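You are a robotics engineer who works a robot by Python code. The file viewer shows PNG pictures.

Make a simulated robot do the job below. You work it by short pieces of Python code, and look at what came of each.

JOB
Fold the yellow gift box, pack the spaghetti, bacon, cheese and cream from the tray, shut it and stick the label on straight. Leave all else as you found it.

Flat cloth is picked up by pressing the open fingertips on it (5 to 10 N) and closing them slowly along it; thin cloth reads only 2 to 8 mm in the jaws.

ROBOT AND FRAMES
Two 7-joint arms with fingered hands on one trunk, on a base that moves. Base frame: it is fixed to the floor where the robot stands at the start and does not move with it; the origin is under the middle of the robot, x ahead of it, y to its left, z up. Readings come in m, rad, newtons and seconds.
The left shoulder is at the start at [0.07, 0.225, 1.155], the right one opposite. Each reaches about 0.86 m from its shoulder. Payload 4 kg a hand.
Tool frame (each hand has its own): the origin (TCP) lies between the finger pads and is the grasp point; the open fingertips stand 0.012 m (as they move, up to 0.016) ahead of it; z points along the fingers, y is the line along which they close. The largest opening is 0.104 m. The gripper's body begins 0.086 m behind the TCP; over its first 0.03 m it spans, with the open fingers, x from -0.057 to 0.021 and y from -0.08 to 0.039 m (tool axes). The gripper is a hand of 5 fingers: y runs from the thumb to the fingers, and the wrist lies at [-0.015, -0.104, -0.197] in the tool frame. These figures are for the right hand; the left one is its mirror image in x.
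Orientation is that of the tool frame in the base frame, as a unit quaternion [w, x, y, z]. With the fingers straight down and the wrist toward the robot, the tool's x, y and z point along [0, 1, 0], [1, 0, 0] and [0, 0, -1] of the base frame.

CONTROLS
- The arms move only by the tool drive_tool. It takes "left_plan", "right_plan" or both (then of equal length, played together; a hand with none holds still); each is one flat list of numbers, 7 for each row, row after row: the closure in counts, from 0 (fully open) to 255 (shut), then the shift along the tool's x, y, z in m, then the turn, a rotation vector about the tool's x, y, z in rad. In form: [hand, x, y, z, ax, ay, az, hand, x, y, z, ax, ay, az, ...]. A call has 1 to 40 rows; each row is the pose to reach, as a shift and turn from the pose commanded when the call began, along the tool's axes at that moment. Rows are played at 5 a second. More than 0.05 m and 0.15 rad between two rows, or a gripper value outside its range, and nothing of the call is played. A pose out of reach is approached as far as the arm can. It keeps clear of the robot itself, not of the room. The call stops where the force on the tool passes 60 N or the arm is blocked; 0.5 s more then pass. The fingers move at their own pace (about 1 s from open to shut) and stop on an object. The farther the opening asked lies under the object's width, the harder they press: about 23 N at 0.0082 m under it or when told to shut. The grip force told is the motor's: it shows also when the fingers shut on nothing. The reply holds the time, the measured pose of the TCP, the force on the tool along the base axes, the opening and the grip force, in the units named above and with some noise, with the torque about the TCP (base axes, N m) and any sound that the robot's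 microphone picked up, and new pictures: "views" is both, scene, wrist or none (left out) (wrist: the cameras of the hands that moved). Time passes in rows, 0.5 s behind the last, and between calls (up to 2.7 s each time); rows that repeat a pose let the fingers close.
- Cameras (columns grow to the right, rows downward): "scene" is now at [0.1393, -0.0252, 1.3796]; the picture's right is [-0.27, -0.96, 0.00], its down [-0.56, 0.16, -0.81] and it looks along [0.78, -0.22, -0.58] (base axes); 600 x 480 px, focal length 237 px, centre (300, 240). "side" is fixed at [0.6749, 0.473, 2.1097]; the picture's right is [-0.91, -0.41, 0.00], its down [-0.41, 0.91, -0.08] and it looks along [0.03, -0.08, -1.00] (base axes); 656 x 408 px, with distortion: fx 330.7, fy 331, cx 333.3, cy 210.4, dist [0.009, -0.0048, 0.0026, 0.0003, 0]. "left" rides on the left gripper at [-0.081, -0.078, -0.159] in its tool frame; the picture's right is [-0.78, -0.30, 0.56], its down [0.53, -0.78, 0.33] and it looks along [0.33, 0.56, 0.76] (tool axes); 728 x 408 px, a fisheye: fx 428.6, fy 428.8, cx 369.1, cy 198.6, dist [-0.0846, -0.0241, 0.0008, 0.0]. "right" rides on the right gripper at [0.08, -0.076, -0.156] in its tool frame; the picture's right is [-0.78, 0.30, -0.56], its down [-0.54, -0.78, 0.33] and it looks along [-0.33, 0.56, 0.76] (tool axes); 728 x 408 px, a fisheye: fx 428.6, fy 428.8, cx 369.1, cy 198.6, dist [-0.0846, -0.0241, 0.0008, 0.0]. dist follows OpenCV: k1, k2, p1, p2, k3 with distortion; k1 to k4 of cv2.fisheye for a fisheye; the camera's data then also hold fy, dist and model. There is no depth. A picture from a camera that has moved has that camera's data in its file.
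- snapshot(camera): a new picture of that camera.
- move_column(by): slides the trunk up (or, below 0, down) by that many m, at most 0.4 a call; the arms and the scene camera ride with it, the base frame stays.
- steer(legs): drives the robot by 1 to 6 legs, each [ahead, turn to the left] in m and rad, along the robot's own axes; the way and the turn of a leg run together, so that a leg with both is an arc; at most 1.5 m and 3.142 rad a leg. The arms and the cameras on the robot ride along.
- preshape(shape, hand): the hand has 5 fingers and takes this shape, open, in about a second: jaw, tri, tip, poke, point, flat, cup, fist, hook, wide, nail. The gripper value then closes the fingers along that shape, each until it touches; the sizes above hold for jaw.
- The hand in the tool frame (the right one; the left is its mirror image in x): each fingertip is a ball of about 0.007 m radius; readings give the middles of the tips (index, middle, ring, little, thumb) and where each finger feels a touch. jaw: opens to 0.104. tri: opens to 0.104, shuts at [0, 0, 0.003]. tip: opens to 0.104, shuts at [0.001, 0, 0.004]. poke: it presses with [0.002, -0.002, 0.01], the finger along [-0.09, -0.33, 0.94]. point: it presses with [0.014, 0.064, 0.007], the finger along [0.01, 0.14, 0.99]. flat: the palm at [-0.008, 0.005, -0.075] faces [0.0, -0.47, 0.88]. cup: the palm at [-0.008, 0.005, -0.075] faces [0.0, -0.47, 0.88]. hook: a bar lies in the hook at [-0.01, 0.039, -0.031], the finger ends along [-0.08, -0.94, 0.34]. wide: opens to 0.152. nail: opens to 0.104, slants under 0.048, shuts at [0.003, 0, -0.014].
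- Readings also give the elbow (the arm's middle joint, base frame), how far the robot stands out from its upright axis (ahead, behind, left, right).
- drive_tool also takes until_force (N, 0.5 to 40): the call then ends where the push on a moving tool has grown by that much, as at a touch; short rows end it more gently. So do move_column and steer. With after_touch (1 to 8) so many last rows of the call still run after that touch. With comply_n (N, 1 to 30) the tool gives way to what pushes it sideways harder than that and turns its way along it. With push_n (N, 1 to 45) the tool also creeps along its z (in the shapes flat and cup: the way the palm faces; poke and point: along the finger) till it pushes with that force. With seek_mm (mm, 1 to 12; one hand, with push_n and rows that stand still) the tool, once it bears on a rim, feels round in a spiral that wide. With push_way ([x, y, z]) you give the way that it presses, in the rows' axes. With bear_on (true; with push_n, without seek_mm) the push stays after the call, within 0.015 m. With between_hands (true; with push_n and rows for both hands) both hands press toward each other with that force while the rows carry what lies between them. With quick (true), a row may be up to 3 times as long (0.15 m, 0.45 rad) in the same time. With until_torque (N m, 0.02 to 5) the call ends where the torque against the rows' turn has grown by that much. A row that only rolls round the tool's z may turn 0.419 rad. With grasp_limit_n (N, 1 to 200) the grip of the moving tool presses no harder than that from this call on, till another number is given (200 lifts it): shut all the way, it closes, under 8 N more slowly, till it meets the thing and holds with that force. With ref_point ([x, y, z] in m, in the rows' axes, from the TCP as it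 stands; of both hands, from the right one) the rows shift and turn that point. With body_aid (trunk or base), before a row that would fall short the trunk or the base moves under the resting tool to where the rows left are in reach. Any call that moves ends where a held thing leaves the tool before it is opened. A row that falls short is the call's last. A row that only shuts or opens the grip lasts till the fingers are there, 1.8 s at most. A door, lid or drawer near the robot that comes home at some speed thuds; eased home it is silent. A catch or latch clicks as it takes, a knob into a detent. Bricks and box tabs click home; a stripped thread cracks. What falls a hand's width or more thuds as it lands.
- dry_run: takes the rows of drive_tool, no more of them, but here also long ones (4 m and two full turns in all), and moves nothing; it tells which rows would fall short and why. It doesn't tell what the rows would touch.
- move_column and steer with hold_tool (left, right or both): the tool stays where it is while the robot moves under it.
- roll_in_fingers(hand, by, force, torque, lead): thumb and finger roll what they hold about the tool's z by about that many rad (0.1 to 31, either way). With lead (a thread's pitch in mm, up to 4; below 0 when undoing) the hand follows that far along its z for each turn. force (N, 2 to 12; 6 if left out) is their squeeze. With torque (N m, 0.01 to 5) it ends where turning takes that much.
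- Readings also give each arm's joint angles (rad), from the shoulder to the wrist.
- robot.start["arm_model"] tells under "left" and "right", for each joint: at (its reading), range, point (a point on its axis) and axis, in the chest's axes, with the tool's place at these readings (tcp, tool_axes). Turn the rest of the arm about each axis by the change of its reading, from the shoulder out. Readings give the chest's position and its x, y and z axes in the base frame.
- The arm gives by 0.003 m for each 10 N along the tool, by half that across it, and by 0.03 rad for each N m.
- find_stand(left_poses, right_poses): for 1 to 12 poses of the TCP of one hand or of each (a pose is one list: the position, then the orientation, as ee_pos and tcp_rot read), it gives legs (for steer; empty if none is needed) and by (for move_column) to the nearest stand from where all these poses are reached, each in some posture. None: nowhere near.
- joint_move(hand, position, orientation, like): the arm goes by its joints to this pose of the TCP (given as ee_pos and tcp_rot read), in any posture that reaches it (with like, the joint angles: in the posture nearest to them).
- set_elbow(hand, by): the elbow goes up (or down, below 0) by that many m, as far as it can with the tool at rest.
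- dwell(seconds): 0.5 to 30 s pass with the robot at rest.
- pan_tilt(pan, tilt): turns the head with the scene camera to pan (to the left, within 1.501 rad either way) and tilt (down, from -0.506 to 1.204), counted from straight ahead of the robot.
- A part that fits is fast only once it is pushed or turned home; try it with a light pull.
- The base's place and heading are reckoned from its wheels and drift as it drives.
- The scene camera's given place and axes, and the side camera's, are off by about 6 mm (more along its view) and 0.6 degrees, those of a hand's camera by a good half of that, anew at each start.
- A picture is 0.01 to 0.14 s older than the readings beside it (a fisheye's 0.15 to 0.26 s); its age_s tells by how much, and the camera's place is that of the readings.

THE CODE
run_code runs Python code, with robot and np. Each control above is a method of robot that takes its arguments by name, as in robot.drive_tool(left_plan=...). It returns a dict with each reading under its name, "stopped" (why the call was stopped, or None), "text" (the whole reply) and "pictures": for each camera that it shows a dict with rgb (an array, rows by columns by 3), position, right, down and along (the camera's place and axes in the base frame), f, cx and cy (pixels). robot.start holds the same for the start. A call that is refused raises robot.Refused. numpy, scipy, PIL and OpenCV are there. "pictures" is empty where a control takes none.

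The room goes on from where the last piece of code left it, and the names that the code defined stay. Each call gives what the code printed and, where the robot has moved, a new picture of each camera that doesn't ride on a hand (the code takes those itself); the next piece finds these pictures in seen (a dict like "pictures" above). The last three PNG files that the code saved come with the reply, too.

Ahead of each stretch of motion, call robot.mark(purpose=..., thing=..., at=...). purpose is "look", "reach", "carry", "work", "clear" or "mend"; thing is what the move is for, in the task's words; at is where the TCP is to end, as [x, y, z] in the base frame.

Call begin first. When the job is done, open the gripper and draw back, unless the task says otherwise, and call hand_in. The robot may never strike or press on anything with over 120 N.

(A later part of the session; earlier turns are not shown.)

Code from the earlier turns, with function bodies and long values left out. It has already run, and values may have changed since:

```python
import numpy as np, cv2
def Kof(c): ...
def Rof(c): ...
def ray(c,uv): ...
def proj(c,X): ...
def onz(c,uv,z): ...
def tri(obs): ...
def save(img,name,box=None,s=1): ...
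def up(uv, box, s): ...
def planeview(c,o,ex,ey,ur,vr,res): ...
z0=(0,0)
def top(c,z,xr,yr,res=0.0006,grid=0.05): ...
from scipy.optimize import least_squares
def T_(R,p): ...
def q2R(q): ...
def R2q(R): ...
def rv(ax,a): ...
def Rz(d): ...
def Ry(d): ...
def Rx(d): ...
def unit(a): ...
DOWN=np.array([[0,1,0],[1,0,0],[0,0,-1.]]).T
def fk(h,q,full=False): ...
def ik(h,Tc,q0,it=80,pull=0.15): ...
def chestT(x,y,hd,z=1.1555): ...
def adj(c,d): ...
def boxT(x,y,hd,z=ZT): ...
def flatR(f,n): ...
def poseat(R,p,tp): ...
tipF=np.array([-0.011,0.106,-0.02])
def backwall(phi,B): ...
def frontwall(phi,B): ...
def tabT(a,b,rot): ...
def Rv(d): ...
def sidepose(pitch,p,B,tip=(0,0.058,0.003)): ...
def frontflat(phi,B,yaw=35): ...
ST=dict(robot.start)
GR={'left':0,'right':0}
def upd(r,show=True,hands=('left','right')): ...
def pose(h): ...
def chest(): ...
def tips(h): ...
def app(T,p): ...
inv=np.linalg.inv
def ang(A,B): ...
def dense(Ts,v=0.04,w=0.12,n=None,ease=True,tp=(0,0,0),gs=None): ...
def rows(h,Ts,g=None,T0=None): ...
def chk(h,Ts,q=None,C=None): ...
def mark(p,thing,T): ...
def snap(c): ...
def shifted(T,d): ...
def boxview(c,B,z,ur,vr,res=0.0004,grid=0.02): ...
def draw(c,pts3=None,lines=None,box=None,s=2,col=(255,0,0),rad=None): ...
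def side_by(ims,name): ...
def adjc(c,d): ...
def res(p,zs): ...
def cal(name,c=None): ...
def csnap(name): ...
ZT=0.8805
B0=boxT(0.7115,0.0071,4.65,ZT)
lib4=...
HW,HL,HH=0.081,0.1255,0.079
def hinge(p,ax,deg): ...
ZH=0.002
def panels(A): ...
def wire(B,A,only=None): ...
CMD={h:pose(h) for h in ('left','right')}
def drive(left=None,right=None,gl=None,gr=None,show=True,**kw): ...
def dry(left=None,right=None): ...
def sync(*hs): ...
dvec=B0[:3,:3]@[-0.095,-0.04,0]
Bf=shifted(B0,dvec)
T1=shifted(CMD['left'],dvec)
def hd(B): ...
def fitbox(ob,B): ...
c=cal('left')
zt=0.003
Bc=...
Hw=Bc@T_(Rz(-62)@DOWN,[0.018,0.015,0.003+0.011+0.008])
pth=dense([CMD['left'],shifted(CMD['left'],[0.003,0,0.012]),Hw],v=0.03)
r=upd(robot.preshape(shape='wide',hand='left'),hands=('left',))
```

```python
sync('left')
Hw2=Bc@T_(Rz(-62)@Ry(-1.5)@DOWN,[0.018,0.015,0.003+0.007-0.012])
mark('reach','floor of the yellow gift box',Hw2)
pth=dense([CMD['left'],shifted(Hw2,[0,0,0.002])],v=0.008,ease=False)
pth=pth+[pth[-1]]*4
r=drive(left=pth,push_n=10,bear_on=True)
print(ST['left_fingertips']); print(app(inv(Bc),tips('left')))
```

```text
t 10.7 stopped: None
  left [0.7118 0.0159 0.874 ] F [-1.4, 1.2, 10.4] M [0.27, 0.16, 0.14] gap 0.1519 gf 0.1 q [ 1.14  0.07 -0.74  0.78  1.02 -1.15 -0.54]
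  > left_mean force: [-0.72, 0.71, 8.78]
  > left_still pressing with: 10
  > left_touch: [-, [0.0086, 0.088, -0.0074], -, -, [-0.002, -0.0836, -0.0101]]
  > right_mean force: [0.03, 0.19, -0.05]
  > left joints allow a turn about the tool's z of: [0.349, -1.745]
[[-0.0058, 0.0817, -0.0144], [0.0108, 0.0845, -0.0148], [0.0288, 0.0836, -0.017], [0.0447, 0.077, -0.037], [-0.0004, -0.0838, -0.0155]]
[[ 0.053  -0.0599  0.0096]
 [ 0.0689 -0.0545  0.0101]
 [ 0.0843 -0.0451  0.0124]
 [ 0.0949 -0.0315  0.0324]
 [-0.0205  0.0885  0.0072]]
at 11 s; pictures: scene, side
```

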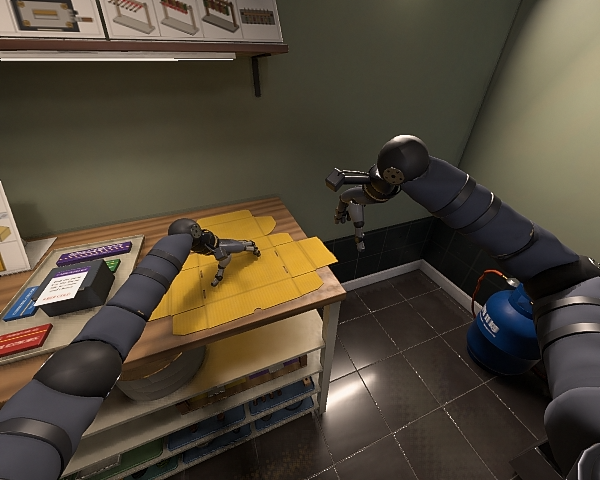

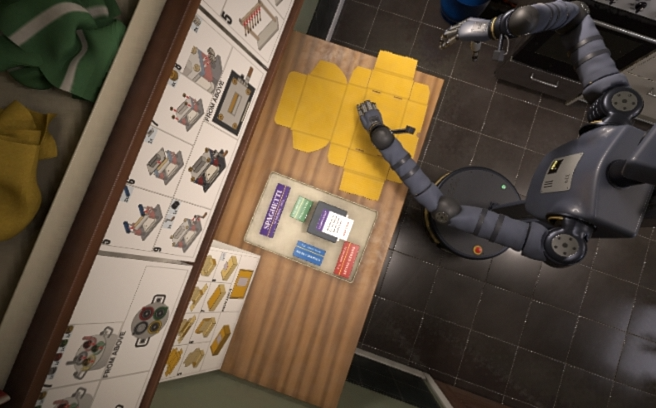

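```python
Bf=shifted(B0,B0[:3,:3]@[-0.097,-0.035,0])
T1=Bf@inv(Bc)@CMD['left']
pth=dense([CMD['left'],T1],v=0.014)
mark('work','yellow gift box: slide the blank to the table edge',T1)
r=drive(left=pth,push_n=10,bear_on=True,views='both')
side_by([draw(cal('scene'),lines=wire(Bf,{}),box=(100,190,380,400),s=3),draw(csnap('side'),lines=wire(Bf,{}),box=(260,30,480,230),s=3)],'a.png')
draw(csnap('left'),lines=wire(Bf,{})).save('b.png')
```

```text
t 12.8 stopped: None
  left [ 0.6363 -0.0186  0.8739] F [3.9, 1.8, 11.2] M [0.37, 0.22, -0.2] gap 0.1519 gf 0.0 q [ 0.99  0.15 -0.78  1.22  0.95 -1.25 -0.32]
  > left_still pressing with: 10
  > left_touch: [-, [0.0085, 0.0867, -0.0072], -, -, [-0.0007, -0.0845, -0.0101]]
  > left joints allow a turn about the tool's z of: [0.873, -1.92]
at 13 s; pictures: scene, side, a.png, b.png
```

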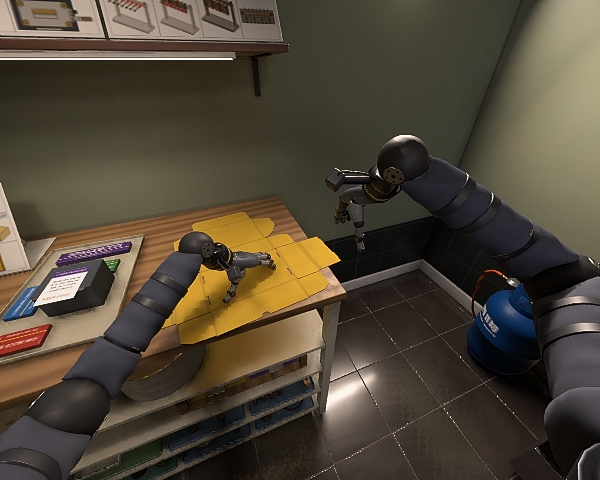

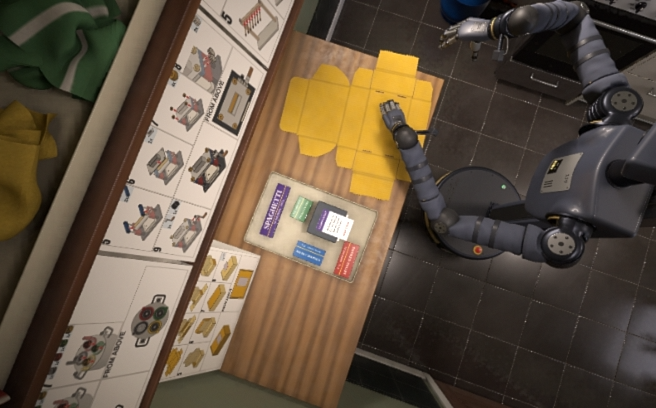

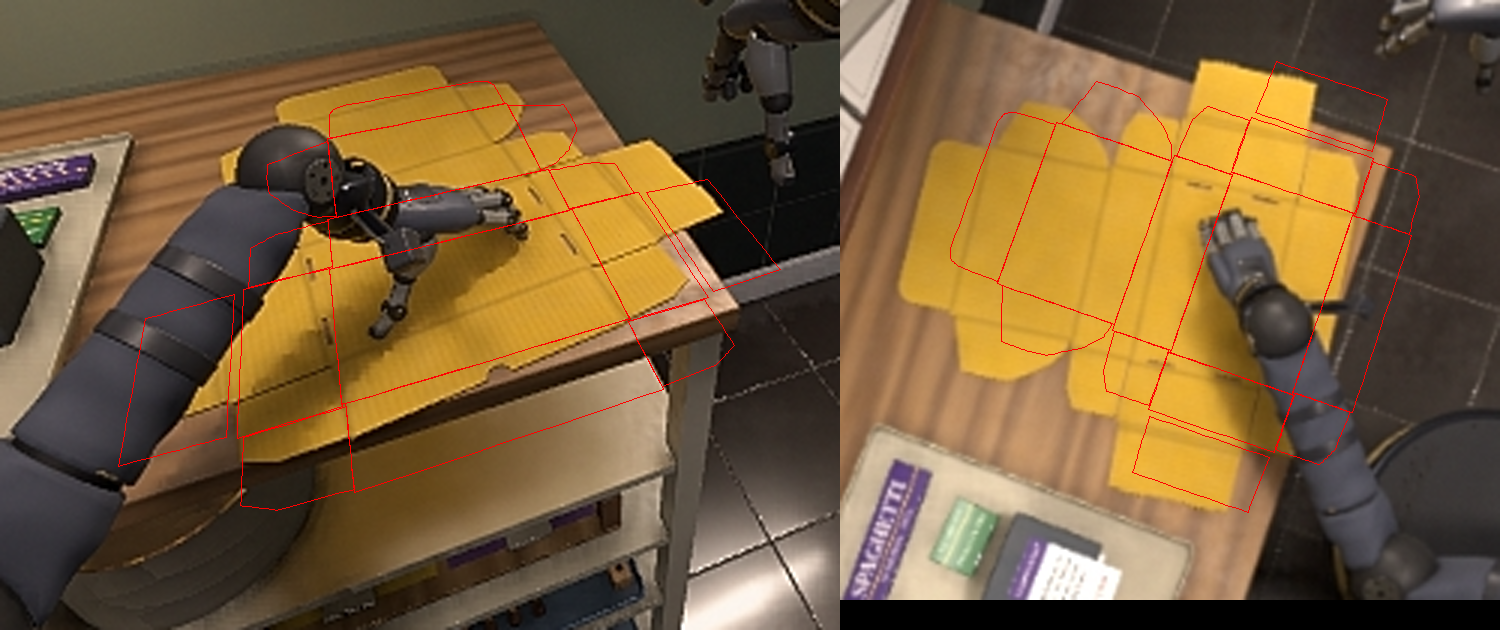

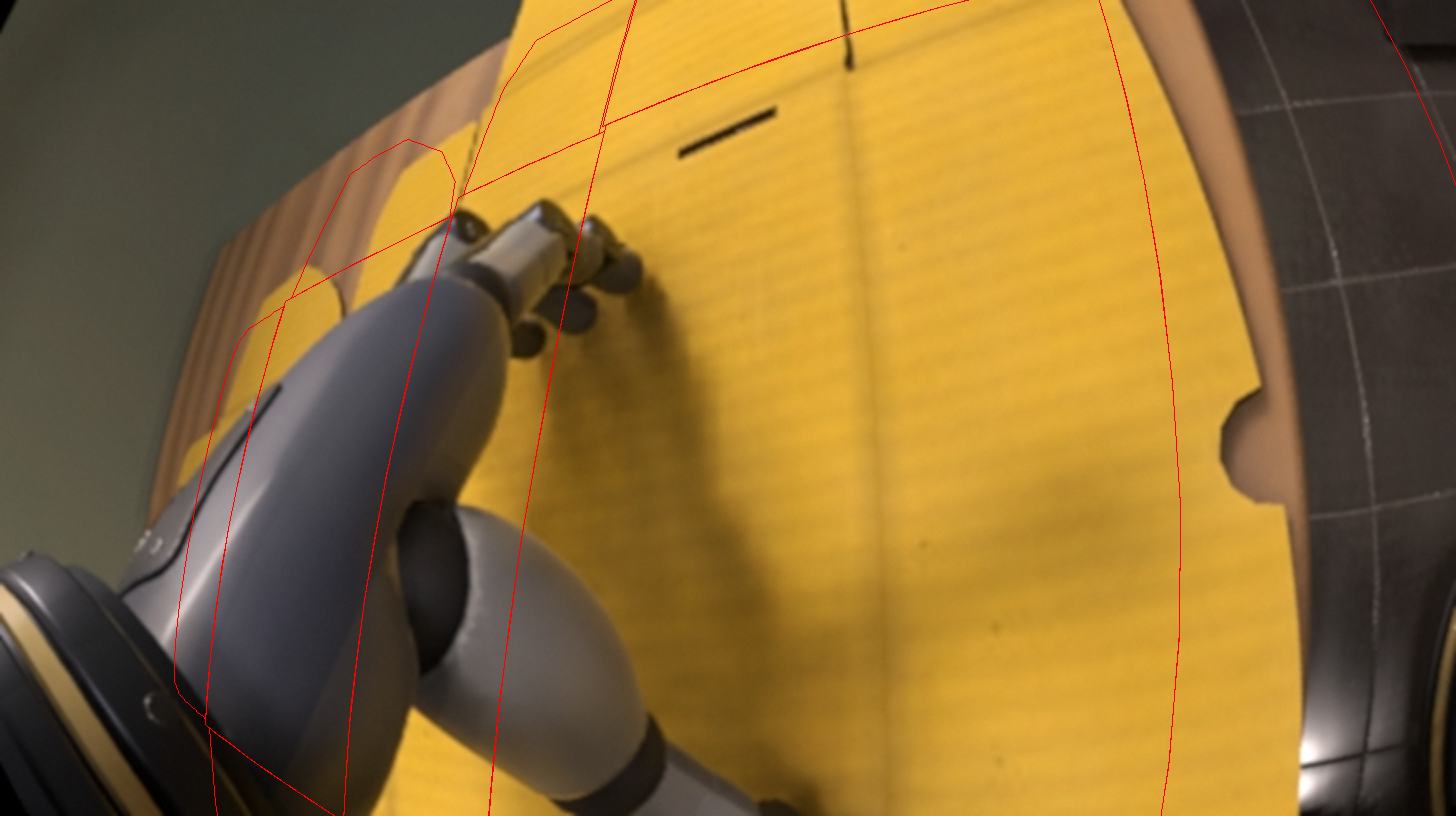

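```python
c=cal('left'); 
Bp=Bc
Bc=fitbox([(c,(-0.043,-0.119,zt),up((727,133),z0,2)),(c,(-0.083,-0.1245,zt),up((850,69),z0,2)),(c,(-0.149,0,zt),up((1220,450),z0,2)),(c,(-0.16,-0.0105,zt),up((1262,386),z0,2)),(c,(-0.16,0.0105,zt),up((1286,505),z0,2))],B0)
TB=B0@T_(np.eye(3),[-0.201,-0.259,0])
print('table coords',app(inv(TB),Bc[:3,3]))
print(app(inv(Bc),tips('left')))
print(app(inv(TB)@Bc,[[-0.16,0.1225,0],[-0.16,0.06,0],[-0.16,0,0],[-0.16,-0.12,0],[-0.076,0.286,0],[0,-0.286,0]]))
side_by([draw(cal('scene'),lines=wire(Bc,{})+[app(TB,[[0,0.6,0],[0,0,0],[0.6,0,0]])],box=(100,190,380,400),s=3),draw(cal('side'),lines=wire(Bc,{}),box=(260,30,480,230),s=3)],'a.png')
draw(c,lines=wire(Bc,{})+[app(TB,[[0,0.4,0],[0,0,0],[0.6,0,0]])]).save('b.png')
```

```text
box [ 0.6743 -0.0098 11.3194] res [-1.8 -1.  -1.1 -2.3  0.6  3.4  0.8  0.4 -0.2 -2.4]
table coords [0.1626 0.2452 0.    ]
[[-0.0154 -0.0792  0.0097]
 [ 0.0008 -0.0749  0.0096]
 [ 0.0175 -0.0686  0.0127]
 [ 0.0296 -0.0563  0.0326]
 [-0.0696  0.0772  0.0069]]
[[-0.0106  0.3482  0.    ]
 [-0.0033  0.2862  0.    ]
 [ 0.0037  0.2266  0.    ]
 [ 0.0176  0.1074  0.    ]
 [ 0.0539  0.5204  0.    ]
 [ 0.1958 -0.0389  0.    ]]
at 13 s; pictures: a.png, b.png
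```

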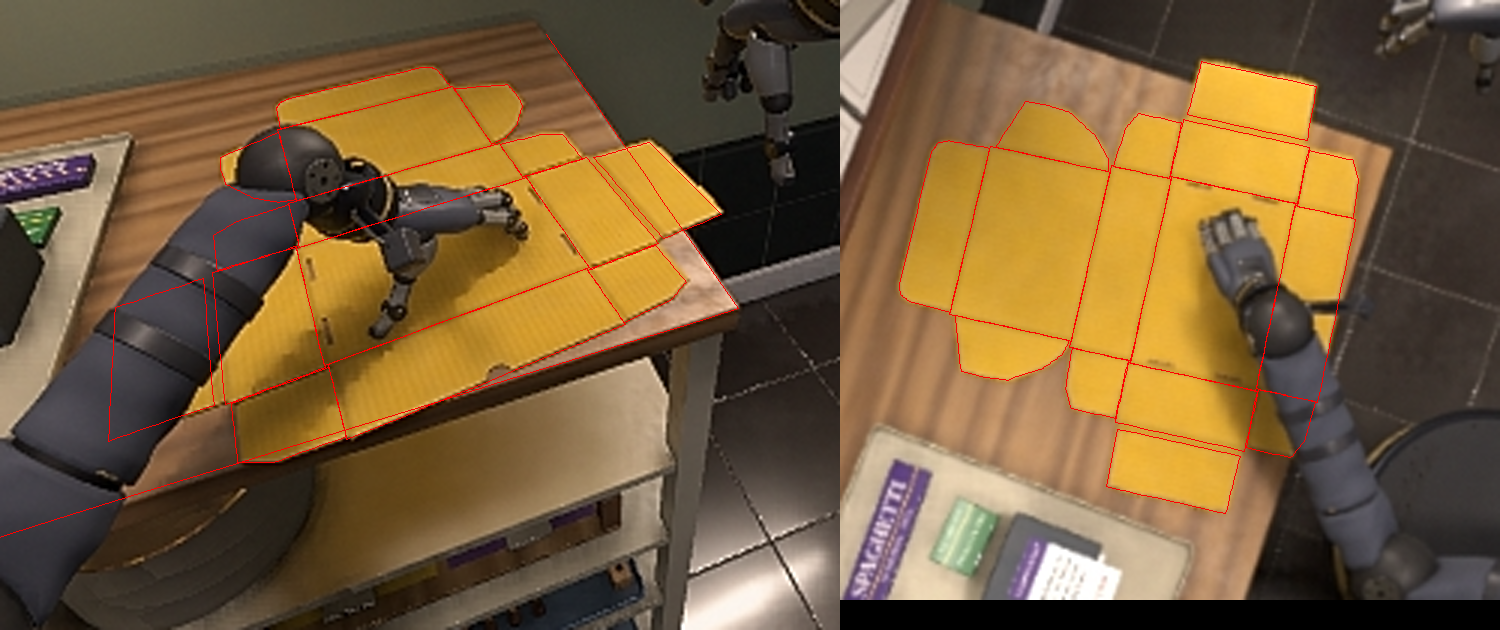

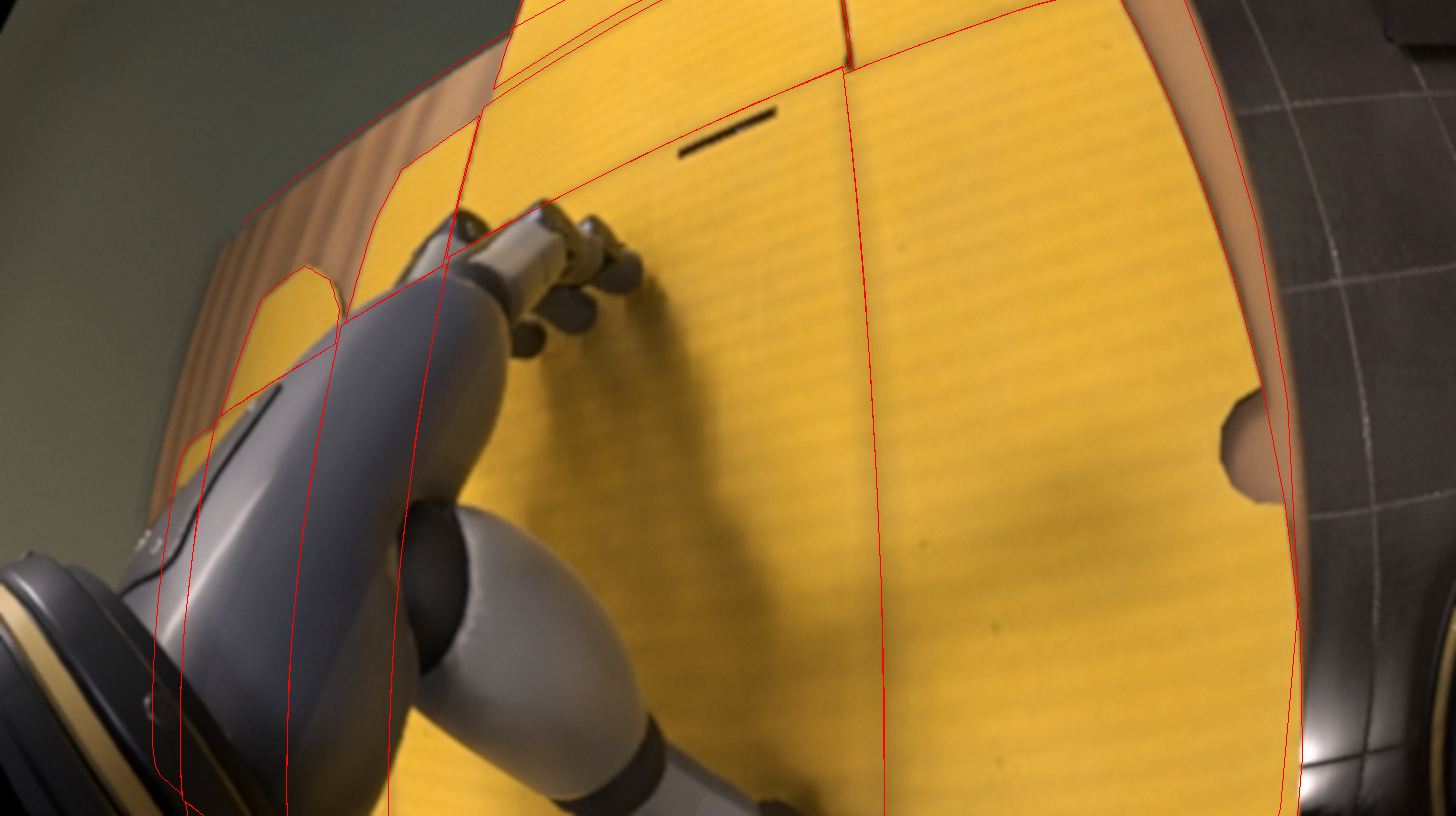

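```python
def tabT(a,b,rot): return TB@T_(Rz(rot),[a,b,0])
def pinchflap(B,yaw=0,u=0.0,v=-0.272):
    R=Rz(yaw)@np.array([[1,0,0],[0,0,-1],[0,1,0.]]).T
    R[:,0]=np.cross(R[:,1],R[:,2])
    return B@T_(R,[u,v,0.0015])
def backwall(phi,B,roll=None,rr=0.055):
    a=np.radians(phi); r=np.array([np.cos(a),0,np.sin(a)]); n=np.array([-np.sin(a),0,np.cos(a)])
    b=np.radians(phi if roll is None else roll); nh=np.array([-np.sin(b),0,np.cos(b)])
    return B@poseat(flatR([0,1,0],nh),np.array([HW,-0.1,0])+rr*r-0.008*n,tipF)
for rot in (-25,-35):
    b0=0.123*np.sin(np.radians(-rot))+0.09*np.cos(np.radians(rot))-0.016
    B=tabT(0.125,b0,rot)
    for st in [(0.19,0,0),(0.19,-0.05,-12),(0.19,-0.1,0)]:
        for cz in (1.1555,1.08):
            Ci=inv(chestT(*st,cz)); out=[]
            for q0 in ([0.4,0.76,-0.24,1.04,-0.31,1.49,-1.77],[0.4,0.3,0.2,1.04,2.5,-1.49,1.37]):
                q=np.array(q0)
                for T in [pinchflap(Bc,-15),pinchflap(B,-15)]+[backwall(p,B,ro) for p,ro in ((0,20),(60,60),(90,90),(122,115))]:
                    q,e,m=ik('right',Ci@T,q,40); out.append(round(m if e<0.002 else -e,2))
                out.append('|')
            for yaw in (45,70):
                q=np.array([0.4,1.0,-0.8,2.2,0.4,-0.6,0.5])
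                for phi in (0,130):
                    q,e,m=ik('right',Ci@frontflat(phi,B,yaw),q,40); out.append(round(m if e<0.002 else -e,2))
            print(rot,st,cz,*out)
```

```text
-25 (0.19, 0, 0) 1.1555 0.67 0.59 0.22 0.16 -0.01 -0.1 | 0.51 0.53 0.06 0.05 0.15 0.29 | -0.09 -0.14 -0.01 -0.03
-25 (0.19, 0, 0) 1.08 0.61 0.49 0.38 0.3 0.13 -0.03 | 0.48 0.34 0.26 0.13 0.17 0.29 | -0.29 -0.16 -0.13 -0.02
-25 (0.19, -0.05, -12) 1.1555 0.69 0.51 0.29 0.21 -0.01 -0.09 | 0.53 0.51 0.16 0.13 0.22 0.36 | -0.07 -0.04 -0.01 0.06
-25 (0.19, -0.05, -12) 1.08 0.65 0.41 0.5 0.33 0.15 -0.03 | 0.5 0.41 0.32 0.21 0.25 0.36 | -0.23 -0.04 -0.12 0.07
-25 (0.19, -0.1, 0) 1.1555 0.85 0.31 0.42 0.28 0.06 -0.06 | 0.65 0.31 0.29 0.26 0.34 0.47 | -0.06 -0.09 -0.06 -0.05
-25 (0.19, -0.1, 0) 1.08 0.79 0.19 0.44 0.34 0.24 -0.01 | 0.62 0.19 0.25 0.34 0.36 0.46 | -0.19 -0.08 -0.23 -0.04
-35 (0.19, 0, 0) 1.1555 0.67 0.33 0.25 0.23 0.06 -0.06 | 0.51 0.33 0.25 0.24 0.32 0.44 | -0.07 -0.14 -0.08 -0.09
-35 (0.19, 0, 0) 1.08 0.61 0.22 0.27 0.06 0.24 -0.0 | 0.48 0.22 -0.12 -0.13 -0.13 -0.06 | -0.22 -0.13 -0.26 -0.11
-35 (0.19, -0.05, -12) 1.1555 0.69 0.24 0.48 0.33 0.08 -0.06 | 0.53 0.24 0.46 0.35 0.41 0.53 | -0.01 -0.03 -0.04 -0.01
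-35 (0.19, -0.05, -12) 1.08 0.65 0.12 0.48 0.41 0.26 -0.0 | 0.5 0.12 0.42 0.41 0.43 0.53 | -0.12 -0.34 -0.18 -0.01
-35 (0.19, -0.1, 0) 1.1555 0.85 0.07 -0.2 -0.16 -0.14 -0.14 | 0.65 0.07 0.45 0.42 0.49 0.6 | 0.04 -0.06 -0.06 -0.07
-35 (0.19, -0.1, 0) 1.08 0.79 -0.04 0.06 0.21 0.32 0.06 | 0.62 -0.04 -0.17 -0.17 -0.12 -0.01 | -0.06 -0.26 -0.22 -0.06
at 13 s; pictures: none, as the robot has not moved
```

```python
def frontflat(phi,B,yaw=90,pitch=5,roll=0,v=-0.095,rr=0.06):
    a=np.radians(phi); r=np.array([-np.cos(a),0,np.sin(a)]); n=np.array([np.sin(a),0,np.cos(a)])
    R=Ry(roll)@Rz(yaw)@Ry(pitch)@flatR([1,0,0],[0,0,-1])
    return B@poseat(R,np.array([-HW,v,0])+rr*r-0.008*n,tipF)
for rot in (-30,):
    b0=0.123*np.sin(np.radians(-rot))+0.09*np.cos(np.radians(rot))-0.016
    B=tabT(0.125,b0,rot); print(B[:3,3],b0)
    for st in [(0.17,0,0),(0.19,0,0),(0.19,-0.02,-12)]:
      for cz in (1.1555,1.21):
        Ci=inv(chestT(*st,cz)); out=[]
        q=np.array([0.4,0.3,0.2,1.04,2.5,-1.49,1.37])
        for T in [pinchflap(Bc,-15),pinchflap(B,-15)]+[backwall(p,B,ro) for p,ro in ((0,20),(60,60),(90,90),(122,115))]:
            q,e,m=ik('right',Ci@T,q,40); out.append(round(m if e<0.002 else -e,2))
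        for yaw in (70,90):
            out.append('|')
            q=np.array([0.,1.0,-0.3,2.2,0.4,-0.6,0.5])
            for phi,ro in ((0,0),(60,30),(130,50)):
                q,e,m=ik('right',Ci@frontflat(phi,B,yaw,5,ro),q,60); out.append(round(m if e<0.002 else -e,2))
                if phi==0: q0=q.round(2)
            out.append(q0)
        print(rot,st,cz,*out)
```

```text
[ 0.6467 -0.1342  0.8805] 0.12344228634059946
-30 (0.17, 0, 0) 1.1555 0.49 0.49 0.15 0.14 0.23 0.36 | -0.19 -0.01 0.05 [-1.15  0.96  0.51  2.51 -1.32  0.12  1.87] | 0.21 0.28 0.59 [-0.78  0.57  0.47  2.3  -1.46  1.16  1.9 ]
-30 (0.17, 0, 0) 1.21 0.5 0.48 0.02 0.07 0.2 0.36 | -0.01 0.08 0.23 [-1.15  1.08  0.06  2.33  0.06  0.04  0.41] | 0.35 0.39 0.7 [-0.32  1.57 -0.78  2.16  0.34  0.34  0.31]
-30 (0.19, 0, 0) 1.1555 0.51 0.46 0.17 0.15 0.24 0.37 | 0.0 -0.03 0.03 [-1.15  0.37  0.45  2.5  -1.61  0.77  1.93] | 0.18 0.24 0.47 [-0.81  0.45  0.53  2.33 -1.48  1.27  1.87]
-30 (0.19, 0, 0) 1.21 0.52 0.46 0.05 0.1 0.21 0.37 | -0.07 0.05 0.17 [-1.15  1.03  0.11  2.35 -0.05  0.07  0.47] | 0.16 0.35 0.65 [-0.99  0.9   0.25  2.19 -1.19  0.69  1.58]
-30 (0.19, -0.02, -12) 1.1555 0.48 0.22 0.24 0.18 0.26 0.4 | 0.0 -0.02 0.3 [-0.71  1.34 -0.32  2.51  0.02 -0.18  0.59] | 0.2 0.28 0.6 [ 0.22  1.45 -1.02  2.31 -0.94  0.31  1.66]
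-30 (0.19, -0.02, -12) 1.21 0.5 0.56 0.06 0.11 0.23 0.39 | 0.17 0.07 0.38 [-0.54  1.22 -0.55  2.34  0.12 -0.11  0.38] | 0.34 0.39 0.71 [ 0.61  1.36 -1.55  2.17 -0.57  0.25  1.2 ]
at 13 s; pictures: none, as the robot has not moved
```

```python
lib5=r'''
def handpts(h,shape='jaw'):
    p=np.array(ST[h+'_fingertips'])
    e=np.array([[0.024,0.04,-0.09],[-0.058,0.04,-0.09],[0.024,-0.05,-0.09],[-0.058,-0.05,-0.129],[0.1,-0.076,-0.156],[0.085,-0.11,-0.17],[-0.015,-0.104,-0.197]])
    if h=='left': e=e*[-1,1,1]
    return np.r_[p,e]
def jpath(h,q0,q1,C,n=11):
    for s in np.linspace(0,1,n):
        q=np.array(q0)*(1-s)+np.array(q1)*s; T,pp,_=fk(h,q,True); X=app(C@T,handpts(h))
        print(round(s,2),(C@T)[:3,3],'min',X.min(0).round(2),'max',X.max(0).round(2),'elbow',app(C,pp[3]).round(2))
'''
open('lib5.py','w').write(lib5); exec(lib5)
Pp=pinchflap(Bc,-15,u=-0.005); Pp=shifted(Pp,[0,0,0.003])
Ppre=Pp@T_(np.eye(3),[0,0,-0.075])
Ppre0=shifted(Ppre,[-0.175,0,0])
q,e,m=ik('right',inv(chest())@Ppre0,[0.4,0.3,0.2,1.04,2.5,-1.49,1.37]); print(q,e,m,Ppre0)
qpre=q
jpath('right',ST['right_joint angles'],q,chest())
```

```text
[ 0.7081  0.9524 -0.5837  1.0391  1.9894 -1.6003  1.4872] 1.6653345369377348e-16 0.4067848129651266 [[ 0.9979  0.      0.0642  0.543 ]
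 [-0.0642  0.      0.9979 -0.3523]
 [ 0.     -1.      0.      0.885 ]
 [ 0.      0.      0.      1.    ]]
0.0 [ 0.5505 -0.2618  1.0714] min [ 0.44 -0.32  1.07] max [ 0.61 -0.16  1.27] elbow [ 0.27 -0.48  1.12]
0.1 [ 0.5464 -0.1666  1.0888] min [ 0.47 -0.3   1.06] max [ 0.6  -0.16  1.29] elbow [ 0.27 -0.48  1.1 ]
0.2 [ 0.5586 -0.1211  1.1648] min [ 0.49 -0.32  1.1 ] max [ 0.62 -0.11  1.31] elbow [ 0.26 -0.48  1.09]
0.3 [ 0.6089 -0.1532  1.2469] min [ 0.51 -0.37  1.15] max [ 0.64 -0.12  1.29] elbow [ 0.26 -0.48  1.08]
0.4 [ 0.6834 -0.2493  1.2727] min [ 0.52 -0.42  1.15] max [ 0.7  -0.19  1.3 ] elbow [ 0.25 -0.49  1.07]
0.5 [ 0.7447 -0.3624  1.2148] min [ 0.53 -0.42  1.06] max [ 0.76 -0.3   1.26] elbow [ 0.25 -0.49  1.06]
0.6 [ 0.762  -0.4416  1.0966] min [ 0.54 -0.48  1.04] max [ 0.8  -0.35  1.2 ] elbow [ 0.24 -0.49  1.05]
0.7 [ 0.7309 -0.4622  0.9711] min [ 0.54 -0.52  0.94] max [ 0.78 -0.35  1.09] elbow [ 0.24 -0.49  1.04]
0.8 [ 0.6699 -0.4336  0.8855] min [ 0.54 -0.54  0.87] max [ 0.72 -0.4   1.08] elbow [ 0.23 -0.49  1.03]
0.9 [ 0.6026 -0.3863  0.8593] min [ 0.52 -0.52  0.8 ] max [ 0.64 -0.36  1.06] elbow [ 0.22 -0.49  1.02]
1.0 [ 0.543  -0.3523  0.885 ] min [ 0.48 -0.55  0.83] max [ 0.63 -0.35  1.  ] elbow [ 0.21 -0.49  1.01]
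at 13 s; pictures: none, as the robot has not moved
```

```python
mark('reach','right flap of the yellow gift box',Ppre)
r=upd(robot.joint_move(hand='right',position=[float(x) for x in Ppre0[:3,3]],orientation=R2q(Ppre0[:3,:3]),like=[float(x) for x in qpre]))
sync('right')
if not r['stopped']:
    r=upd(robot.steer(legs=[[0.175,0.0]],hold_tool='left'))
    print(ST['robot x, y, heading'],ST['chest position'],ST['stands out'])
    sync()
    r=upd(robot.pan_tilt(pan=-0.3,tilt=0.9),show=False)
    draw(csnap('right'),lines=wire(Bc,{})+[app(TB,[[0,0.4,0],[0,0,0],[0.6,0,0]])]).save('b.png')
    draw(cal('scene'),lines=wire(Bc,{})+[app(TB,[[0,0.4,0],[0,0,0],[0.6,0,0]])]).save('a.png')
```

```text
t 19.2 stopped: None
  left [ 0.6363 -0.0204  0.8744] F [0.7, 0.9, 9.6] M [0.21, 0.1, 0.03] gap 0.1519 gf 0.0 q [ 0.98  0.15 -0.78  1.23  0.94 -1.25 -0.31]
  right [ 0.5437 -0.3519  0.885 ] F [-0.3, -0.5, -0.1] M [0.0, 0.01, -0.01] gap 0.1037 gf 0.1 q [ 0.7   0.94 -0.55  1.04  1.97 -1.61  1.49]
  > left_still pressing with: 10
  > left_touch: [-, [0.0079, 0.0878, -0.0055], -, -, [0.0004, -0.0856, -0.0107]]
t 25.8 stopped: stopped in leg 1: the robot was blocked (the scanner: something stands in an arm's way); the commanded pose is now the measured one
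  left [ 0.6388 -0.0186  0.875 ] F [2.1, -1.0, 11.2] M [0.34, 0.15, -0.07] gap 0.1519 gf 0.0 q [ 0.72  0.33 -0.83  1.94  0.79 -1.42  0.08]
  right [ 0.7059 -0.351   0.8847] F [0.4, -0.5, -0.7] M [0.03, -0.03, -0.03] gap 0.1037 gf 0.1 q [ 0.7   0.94 -0.55  1.04  1.97 -1.61  1.49]
  > left_still pressing with: 10
  > left_touch: [-, [0.0085, 0.0866, -0.0062], -, -, [0.0001, -0.085, -0.011]]
  > stops so far: 1
  > stopped in leg 1: the robot was blocked (the scanner: something stands in an arm's way); the commanded pose is now the measured one
[0.1633, 0.0006, 0.003] [0.1615, -0.0007, 1.1546] [0.564, 0.27, 0.39, 0.604]
at 27 s; pictures: scene, side, b.png, a.png
```

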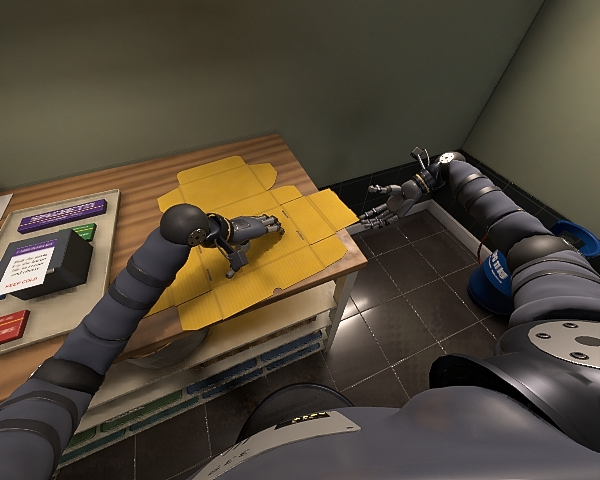

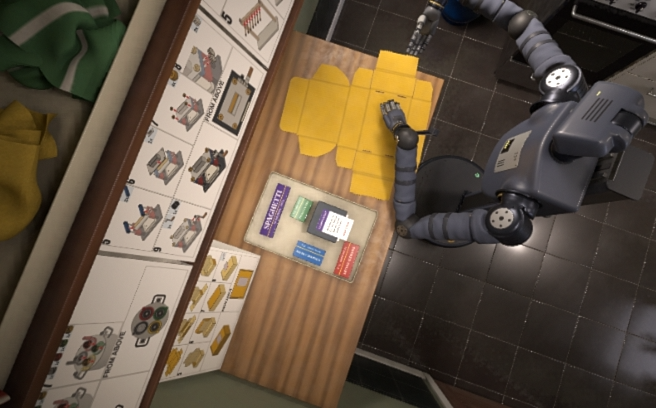

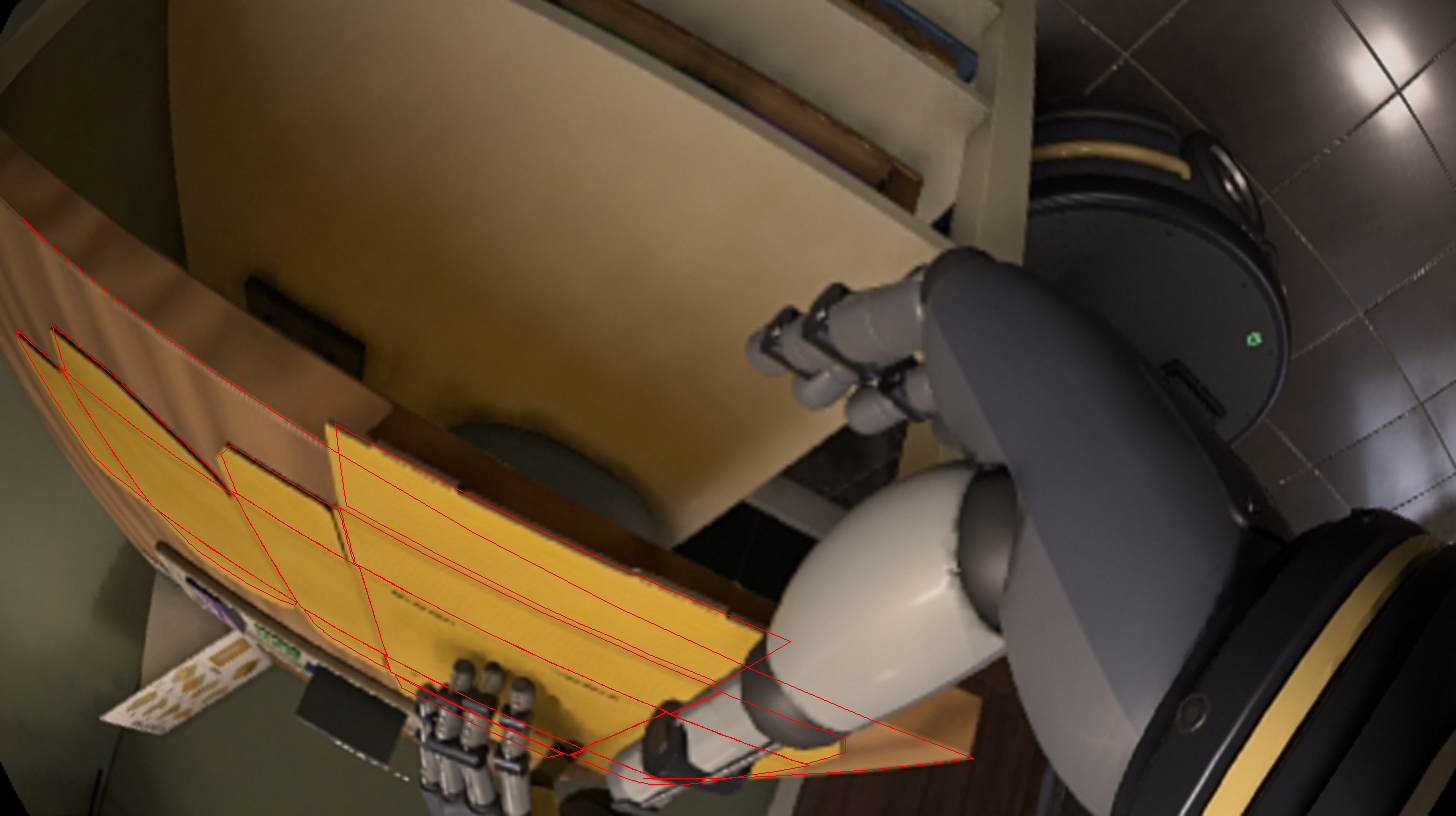

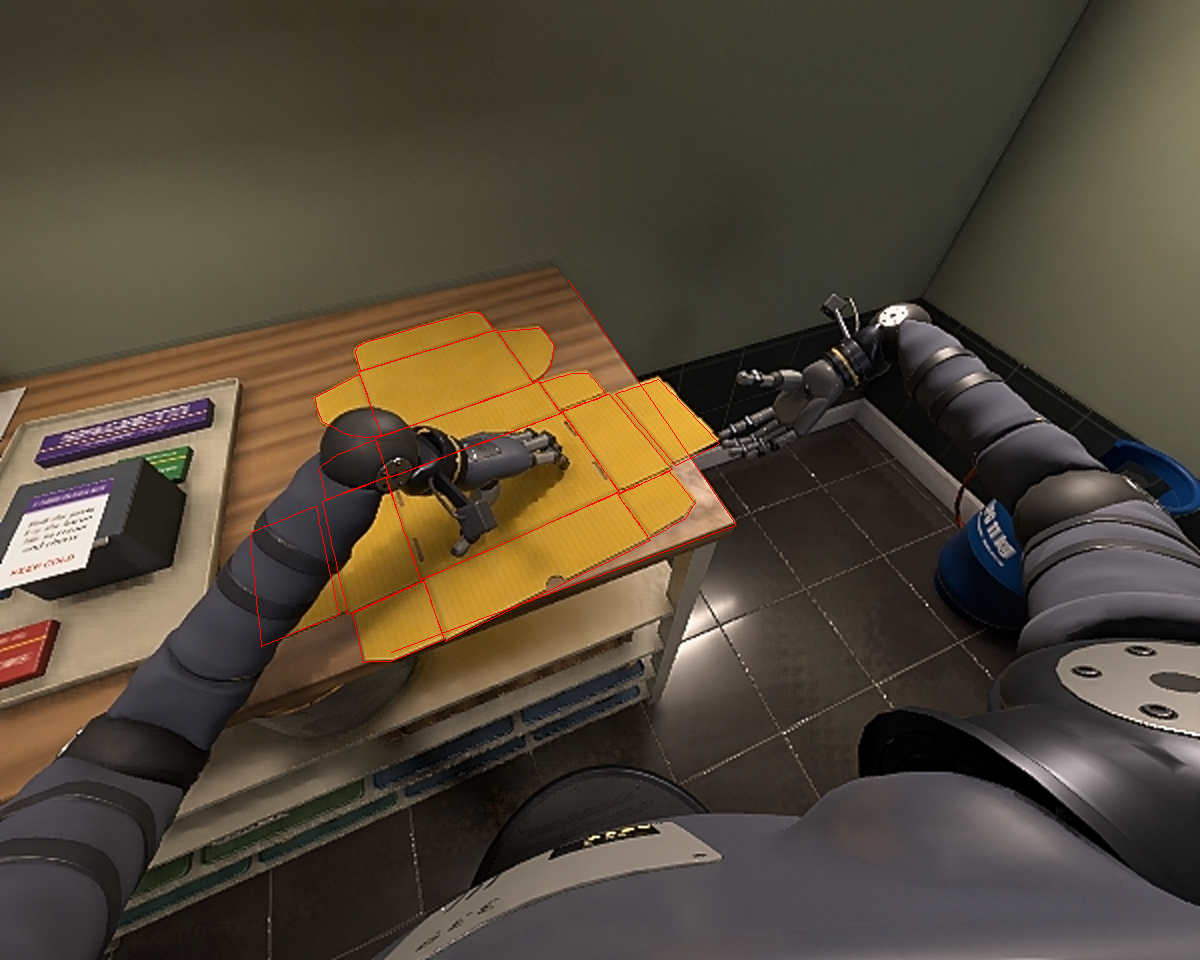

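```python
print(ST['left_elbow'],ST['right_elbow'])
B1=tabT(0.122,0.122,-31)
Pp=shifted(pinchflap(Bc,-15,u=-0.005),[0,0,0.003])
P1=B1@inv(Bc)@Pp
appr=dense([CMD['right'],Pp],v=0.025)
q=chk('right',appr)
drag=dense([Pp,shifted(P1,[0,0,0.004])],v=0.02,w=0.06)
q=chk('right',drag,q)
q=chk('right',[backwall(p,B1,ro) for p,ro in ((0,20),(30,40),(60,60),(90,90),(122,115))],q)
def holdL(B,yaw,u,v,dz=0,roll=0):
    # middle fingertip of the open left jaw at (u,v) on the floor
    return B@poseat(Ry(-roll)@Rz(yaw)@Ry(-0.7)@DOWN,[u,v,0.003+0.0075+dz],[0.0109,0.0595,0.0042])
HB=holdL(B1,-45,-0.005,-0.05)
pl=dense([CMD['left'],shifted(CMD['left'],[0,0,0.05]),shifted(HB,[0,0,0.03]),HB])
q=chk('left',pl); print(app(chest(),fk('left',q,True)[1][3]))
print(app(inv(TB),app(Pp,[[-0.028,0.008,0.007],[-0.042,0.01,-0.005],[-0.011,0.007,0.016]])))
```

```text
[0.4527, 0.3186, 0.9237] [0.3748, -0.4825, 1.0092]
margins 0.41 0.44 0.47 0.5 0.52 0.53 q [ 0.7   0.89 -0.61  1.2   1.95 -1.48  1.65]
margins 0.56 0.63 0.7 0.78 0.76 0.71 0.65 0.6 0.5 0.46 0.45 0.44 0.45 0.45 q [-0.68  0.64  0.79  2.07  1.72 -1.31  2.04]
margins 0.19 0.11 0.11 0.14 0.25 q [ 0.13  0.68  0.22  1.49  2.06 -1.76 -0.23]
margins 0.57 0.54 0.57 0.59 0.61 0.57 0.59 0.6 q [ 1.05  0.2  -1.22  1.83  0.97 -1.26  0.21]
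[0.5174 0.2725 0.9972]
[[ 0.1625 -0.0146 -0.0035]
 [ 0.1469 -0.0244 -0.0055]
 [ 0.1806 -0.0082 -0.0025]]
at 27 s; pictures: none, as the robot has not moved
```

```python
mark('clear','left elbow off the table edge',pose('left'))
r=upd(robot.set_elbow(hand='left',by=0.12),hands=('left',)); print(ST['left_elbow']); sync('left')
mark('reach','right flap of the yellow gift box',Pp)
appr=dense([CMD['right'],Pp],v=0.025)
n=len(appr)
g=list(np.linspace(20,150,n))
r=drive(right=appr+[Pp],gr=g+[255],grasp_limit_n=25)
print(ST['right_fingertips'])
draw(csnap('right'),lines=wire(Bc,{})+[app(TB,[[0,0.4,0],[0,0,0],[0.6,0,0]])]).save('b.png')
```

```text
t 28.3 stopped: None
  left [ 0.639  -0.0186  0.8753] F [1.5, 0.9, 12.3] M [0.21, 0.15, 0.0] gap 0.1516 gf 0.2 q [ 1.16  0.54 -1.37  1.94  0.99 -1.05  0.39]
  > left_touch: [-, [0.0084, 0.0873, -0.0053], -, -, [-0.0002, -0.0853, -0.0106]]
  > stops so far: 1
[0.5037, 0.3758, 1.041]
t 32.2 stopped: None
  right [ 0.725  -0.2751  0.8851] F [-0.4, 1.3, -0.7] M [0.0, -0.13, 0.07] gap 0.0016 gf 22.8 q [ 0.68  0.87 -0.57  1.2   1.92 -1.49  1.65]
  > left_touch: [-, [0.0088, 0.0866, -0.0059], -, -, [-0.0004, -0.0855, -0.0108]]
  > right_touch: [[0.0064, -0.0001, 0.0039], [-0.0111, 0.0001, 0.003], [-0.028, -0.0003, 0.0009], [-0.0434, -0.0004, -0.0124], [0.0003, -0.0035, 0.0018]]
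  > right joints allow a turn about the tool's z of: [0.698, -2.793]
  > stops so far: 1
  err right [0.0022 0.0024 0.0001] 0.006
[[0.0058, 0.0041, 0.0035], [-0.0108, 0.0053, 0.0038], [-0.0283, 0.0047, 0.0013], [-0.0415, 0.0057, -0.012], [0.0002, -0.0081, 0.002]]
at 32 s; pictures: scene, side, b.png
```

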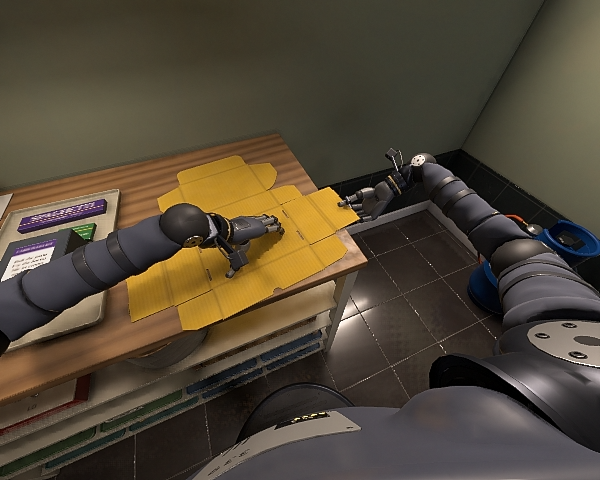

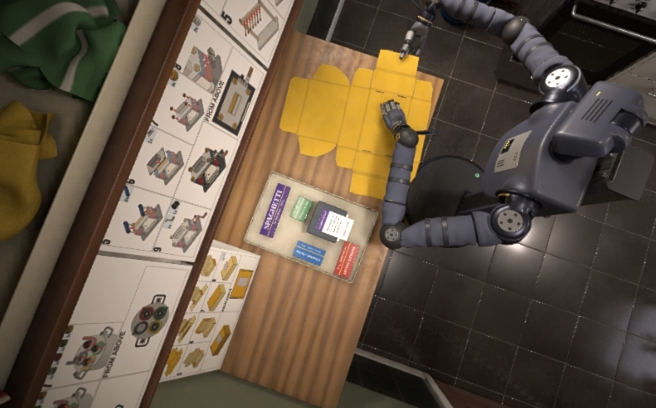

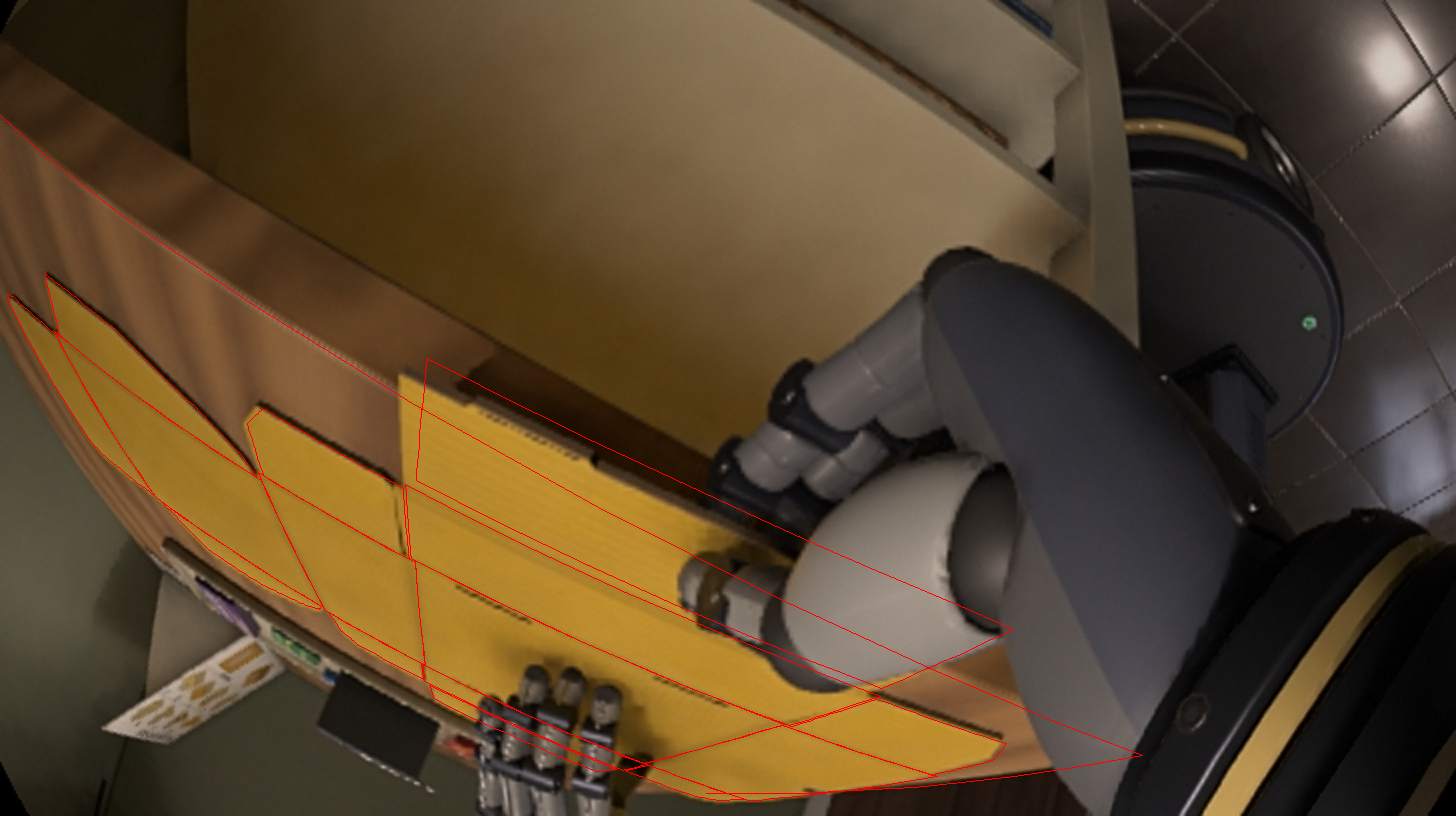

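```python
P1=shifted(B1@inv(Bc)@CMD['right'],[0,0,0.002])
drag=dense([CMD['right'],P1],v=0.02,w=0.06)
up1=[shifted(CMD['left'],[0,0,z]) for z in (0.012,0.028)]
pl=up1+dense([up1[-1],shifted(CMD['left'],[-0.002,-0.02,0.048]),shifted(HB,[0,0,0.025])],n=len(drag))
drag=[CMD['right']]*2+drag
mark('carry','yellow gift box blank, to the table corner',P1)
r=drive(left=pl,right=drag,gl=0,gr=255,views='both')
sync('left')
tw=[app(TB,[[0,0.4,0],[0,0,0],[0.6,0,0]])]
draw(csnap('right'),lines=wire(B1,{})+tw).save('b.png')
draw(csnap('left'),lines=wire(B1,{})+tw).save('c.png')
side_by([draw(cal('scene'),lines=wire(B1,{})+tw,box=(170,130,450,380),s=3),draw(csnap('side'),lines=wire(B1,{}),box=(260,0,480,200),s=3)],'a.png')
```

```text
t 36.7 stopped: None
  left [ 0.5873 -0.1255  0.9129] F [-0.7, 0.7, -0.4] M [0.03, 0.03, -0.02] gap 0.152 gf 0.1 q [ 1.25  0.24 -1.39  1.85  1.1  -1.12  0.34]
  right [ 0.5198 -0.3752  0.8867] F [0.3, 0.0, -0.6] M [-0.06, -0.07, 0.05] gap 0.0002 gf 23.5 q [ 1.05  1.93 -1.8   2.07  2.85 -0.5   1.23]
  > right_touch: [[0.0069, -0.0002, 0.0039], [-0.0099, -0.0008, 0.0024], [-0.0279, -0.0016, -0.0002], [-0.041, -0.0038, -0.0125], [-0.0001, -0.0022, 0.002]]
  > left joints allow a turn about the tool's z of: [2.443, -2.443]
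  > right joints allow a turn about the tool's z of: [0.873, -1.047]
  > stops so far: 1
  err left [-0.0005  0.     -0.0066] 0.004
  err right [ 0.0011  0.0022 -0.0003] 0.003
at 37 s; pictures: scene, side, b.png, c.png, a.png
```

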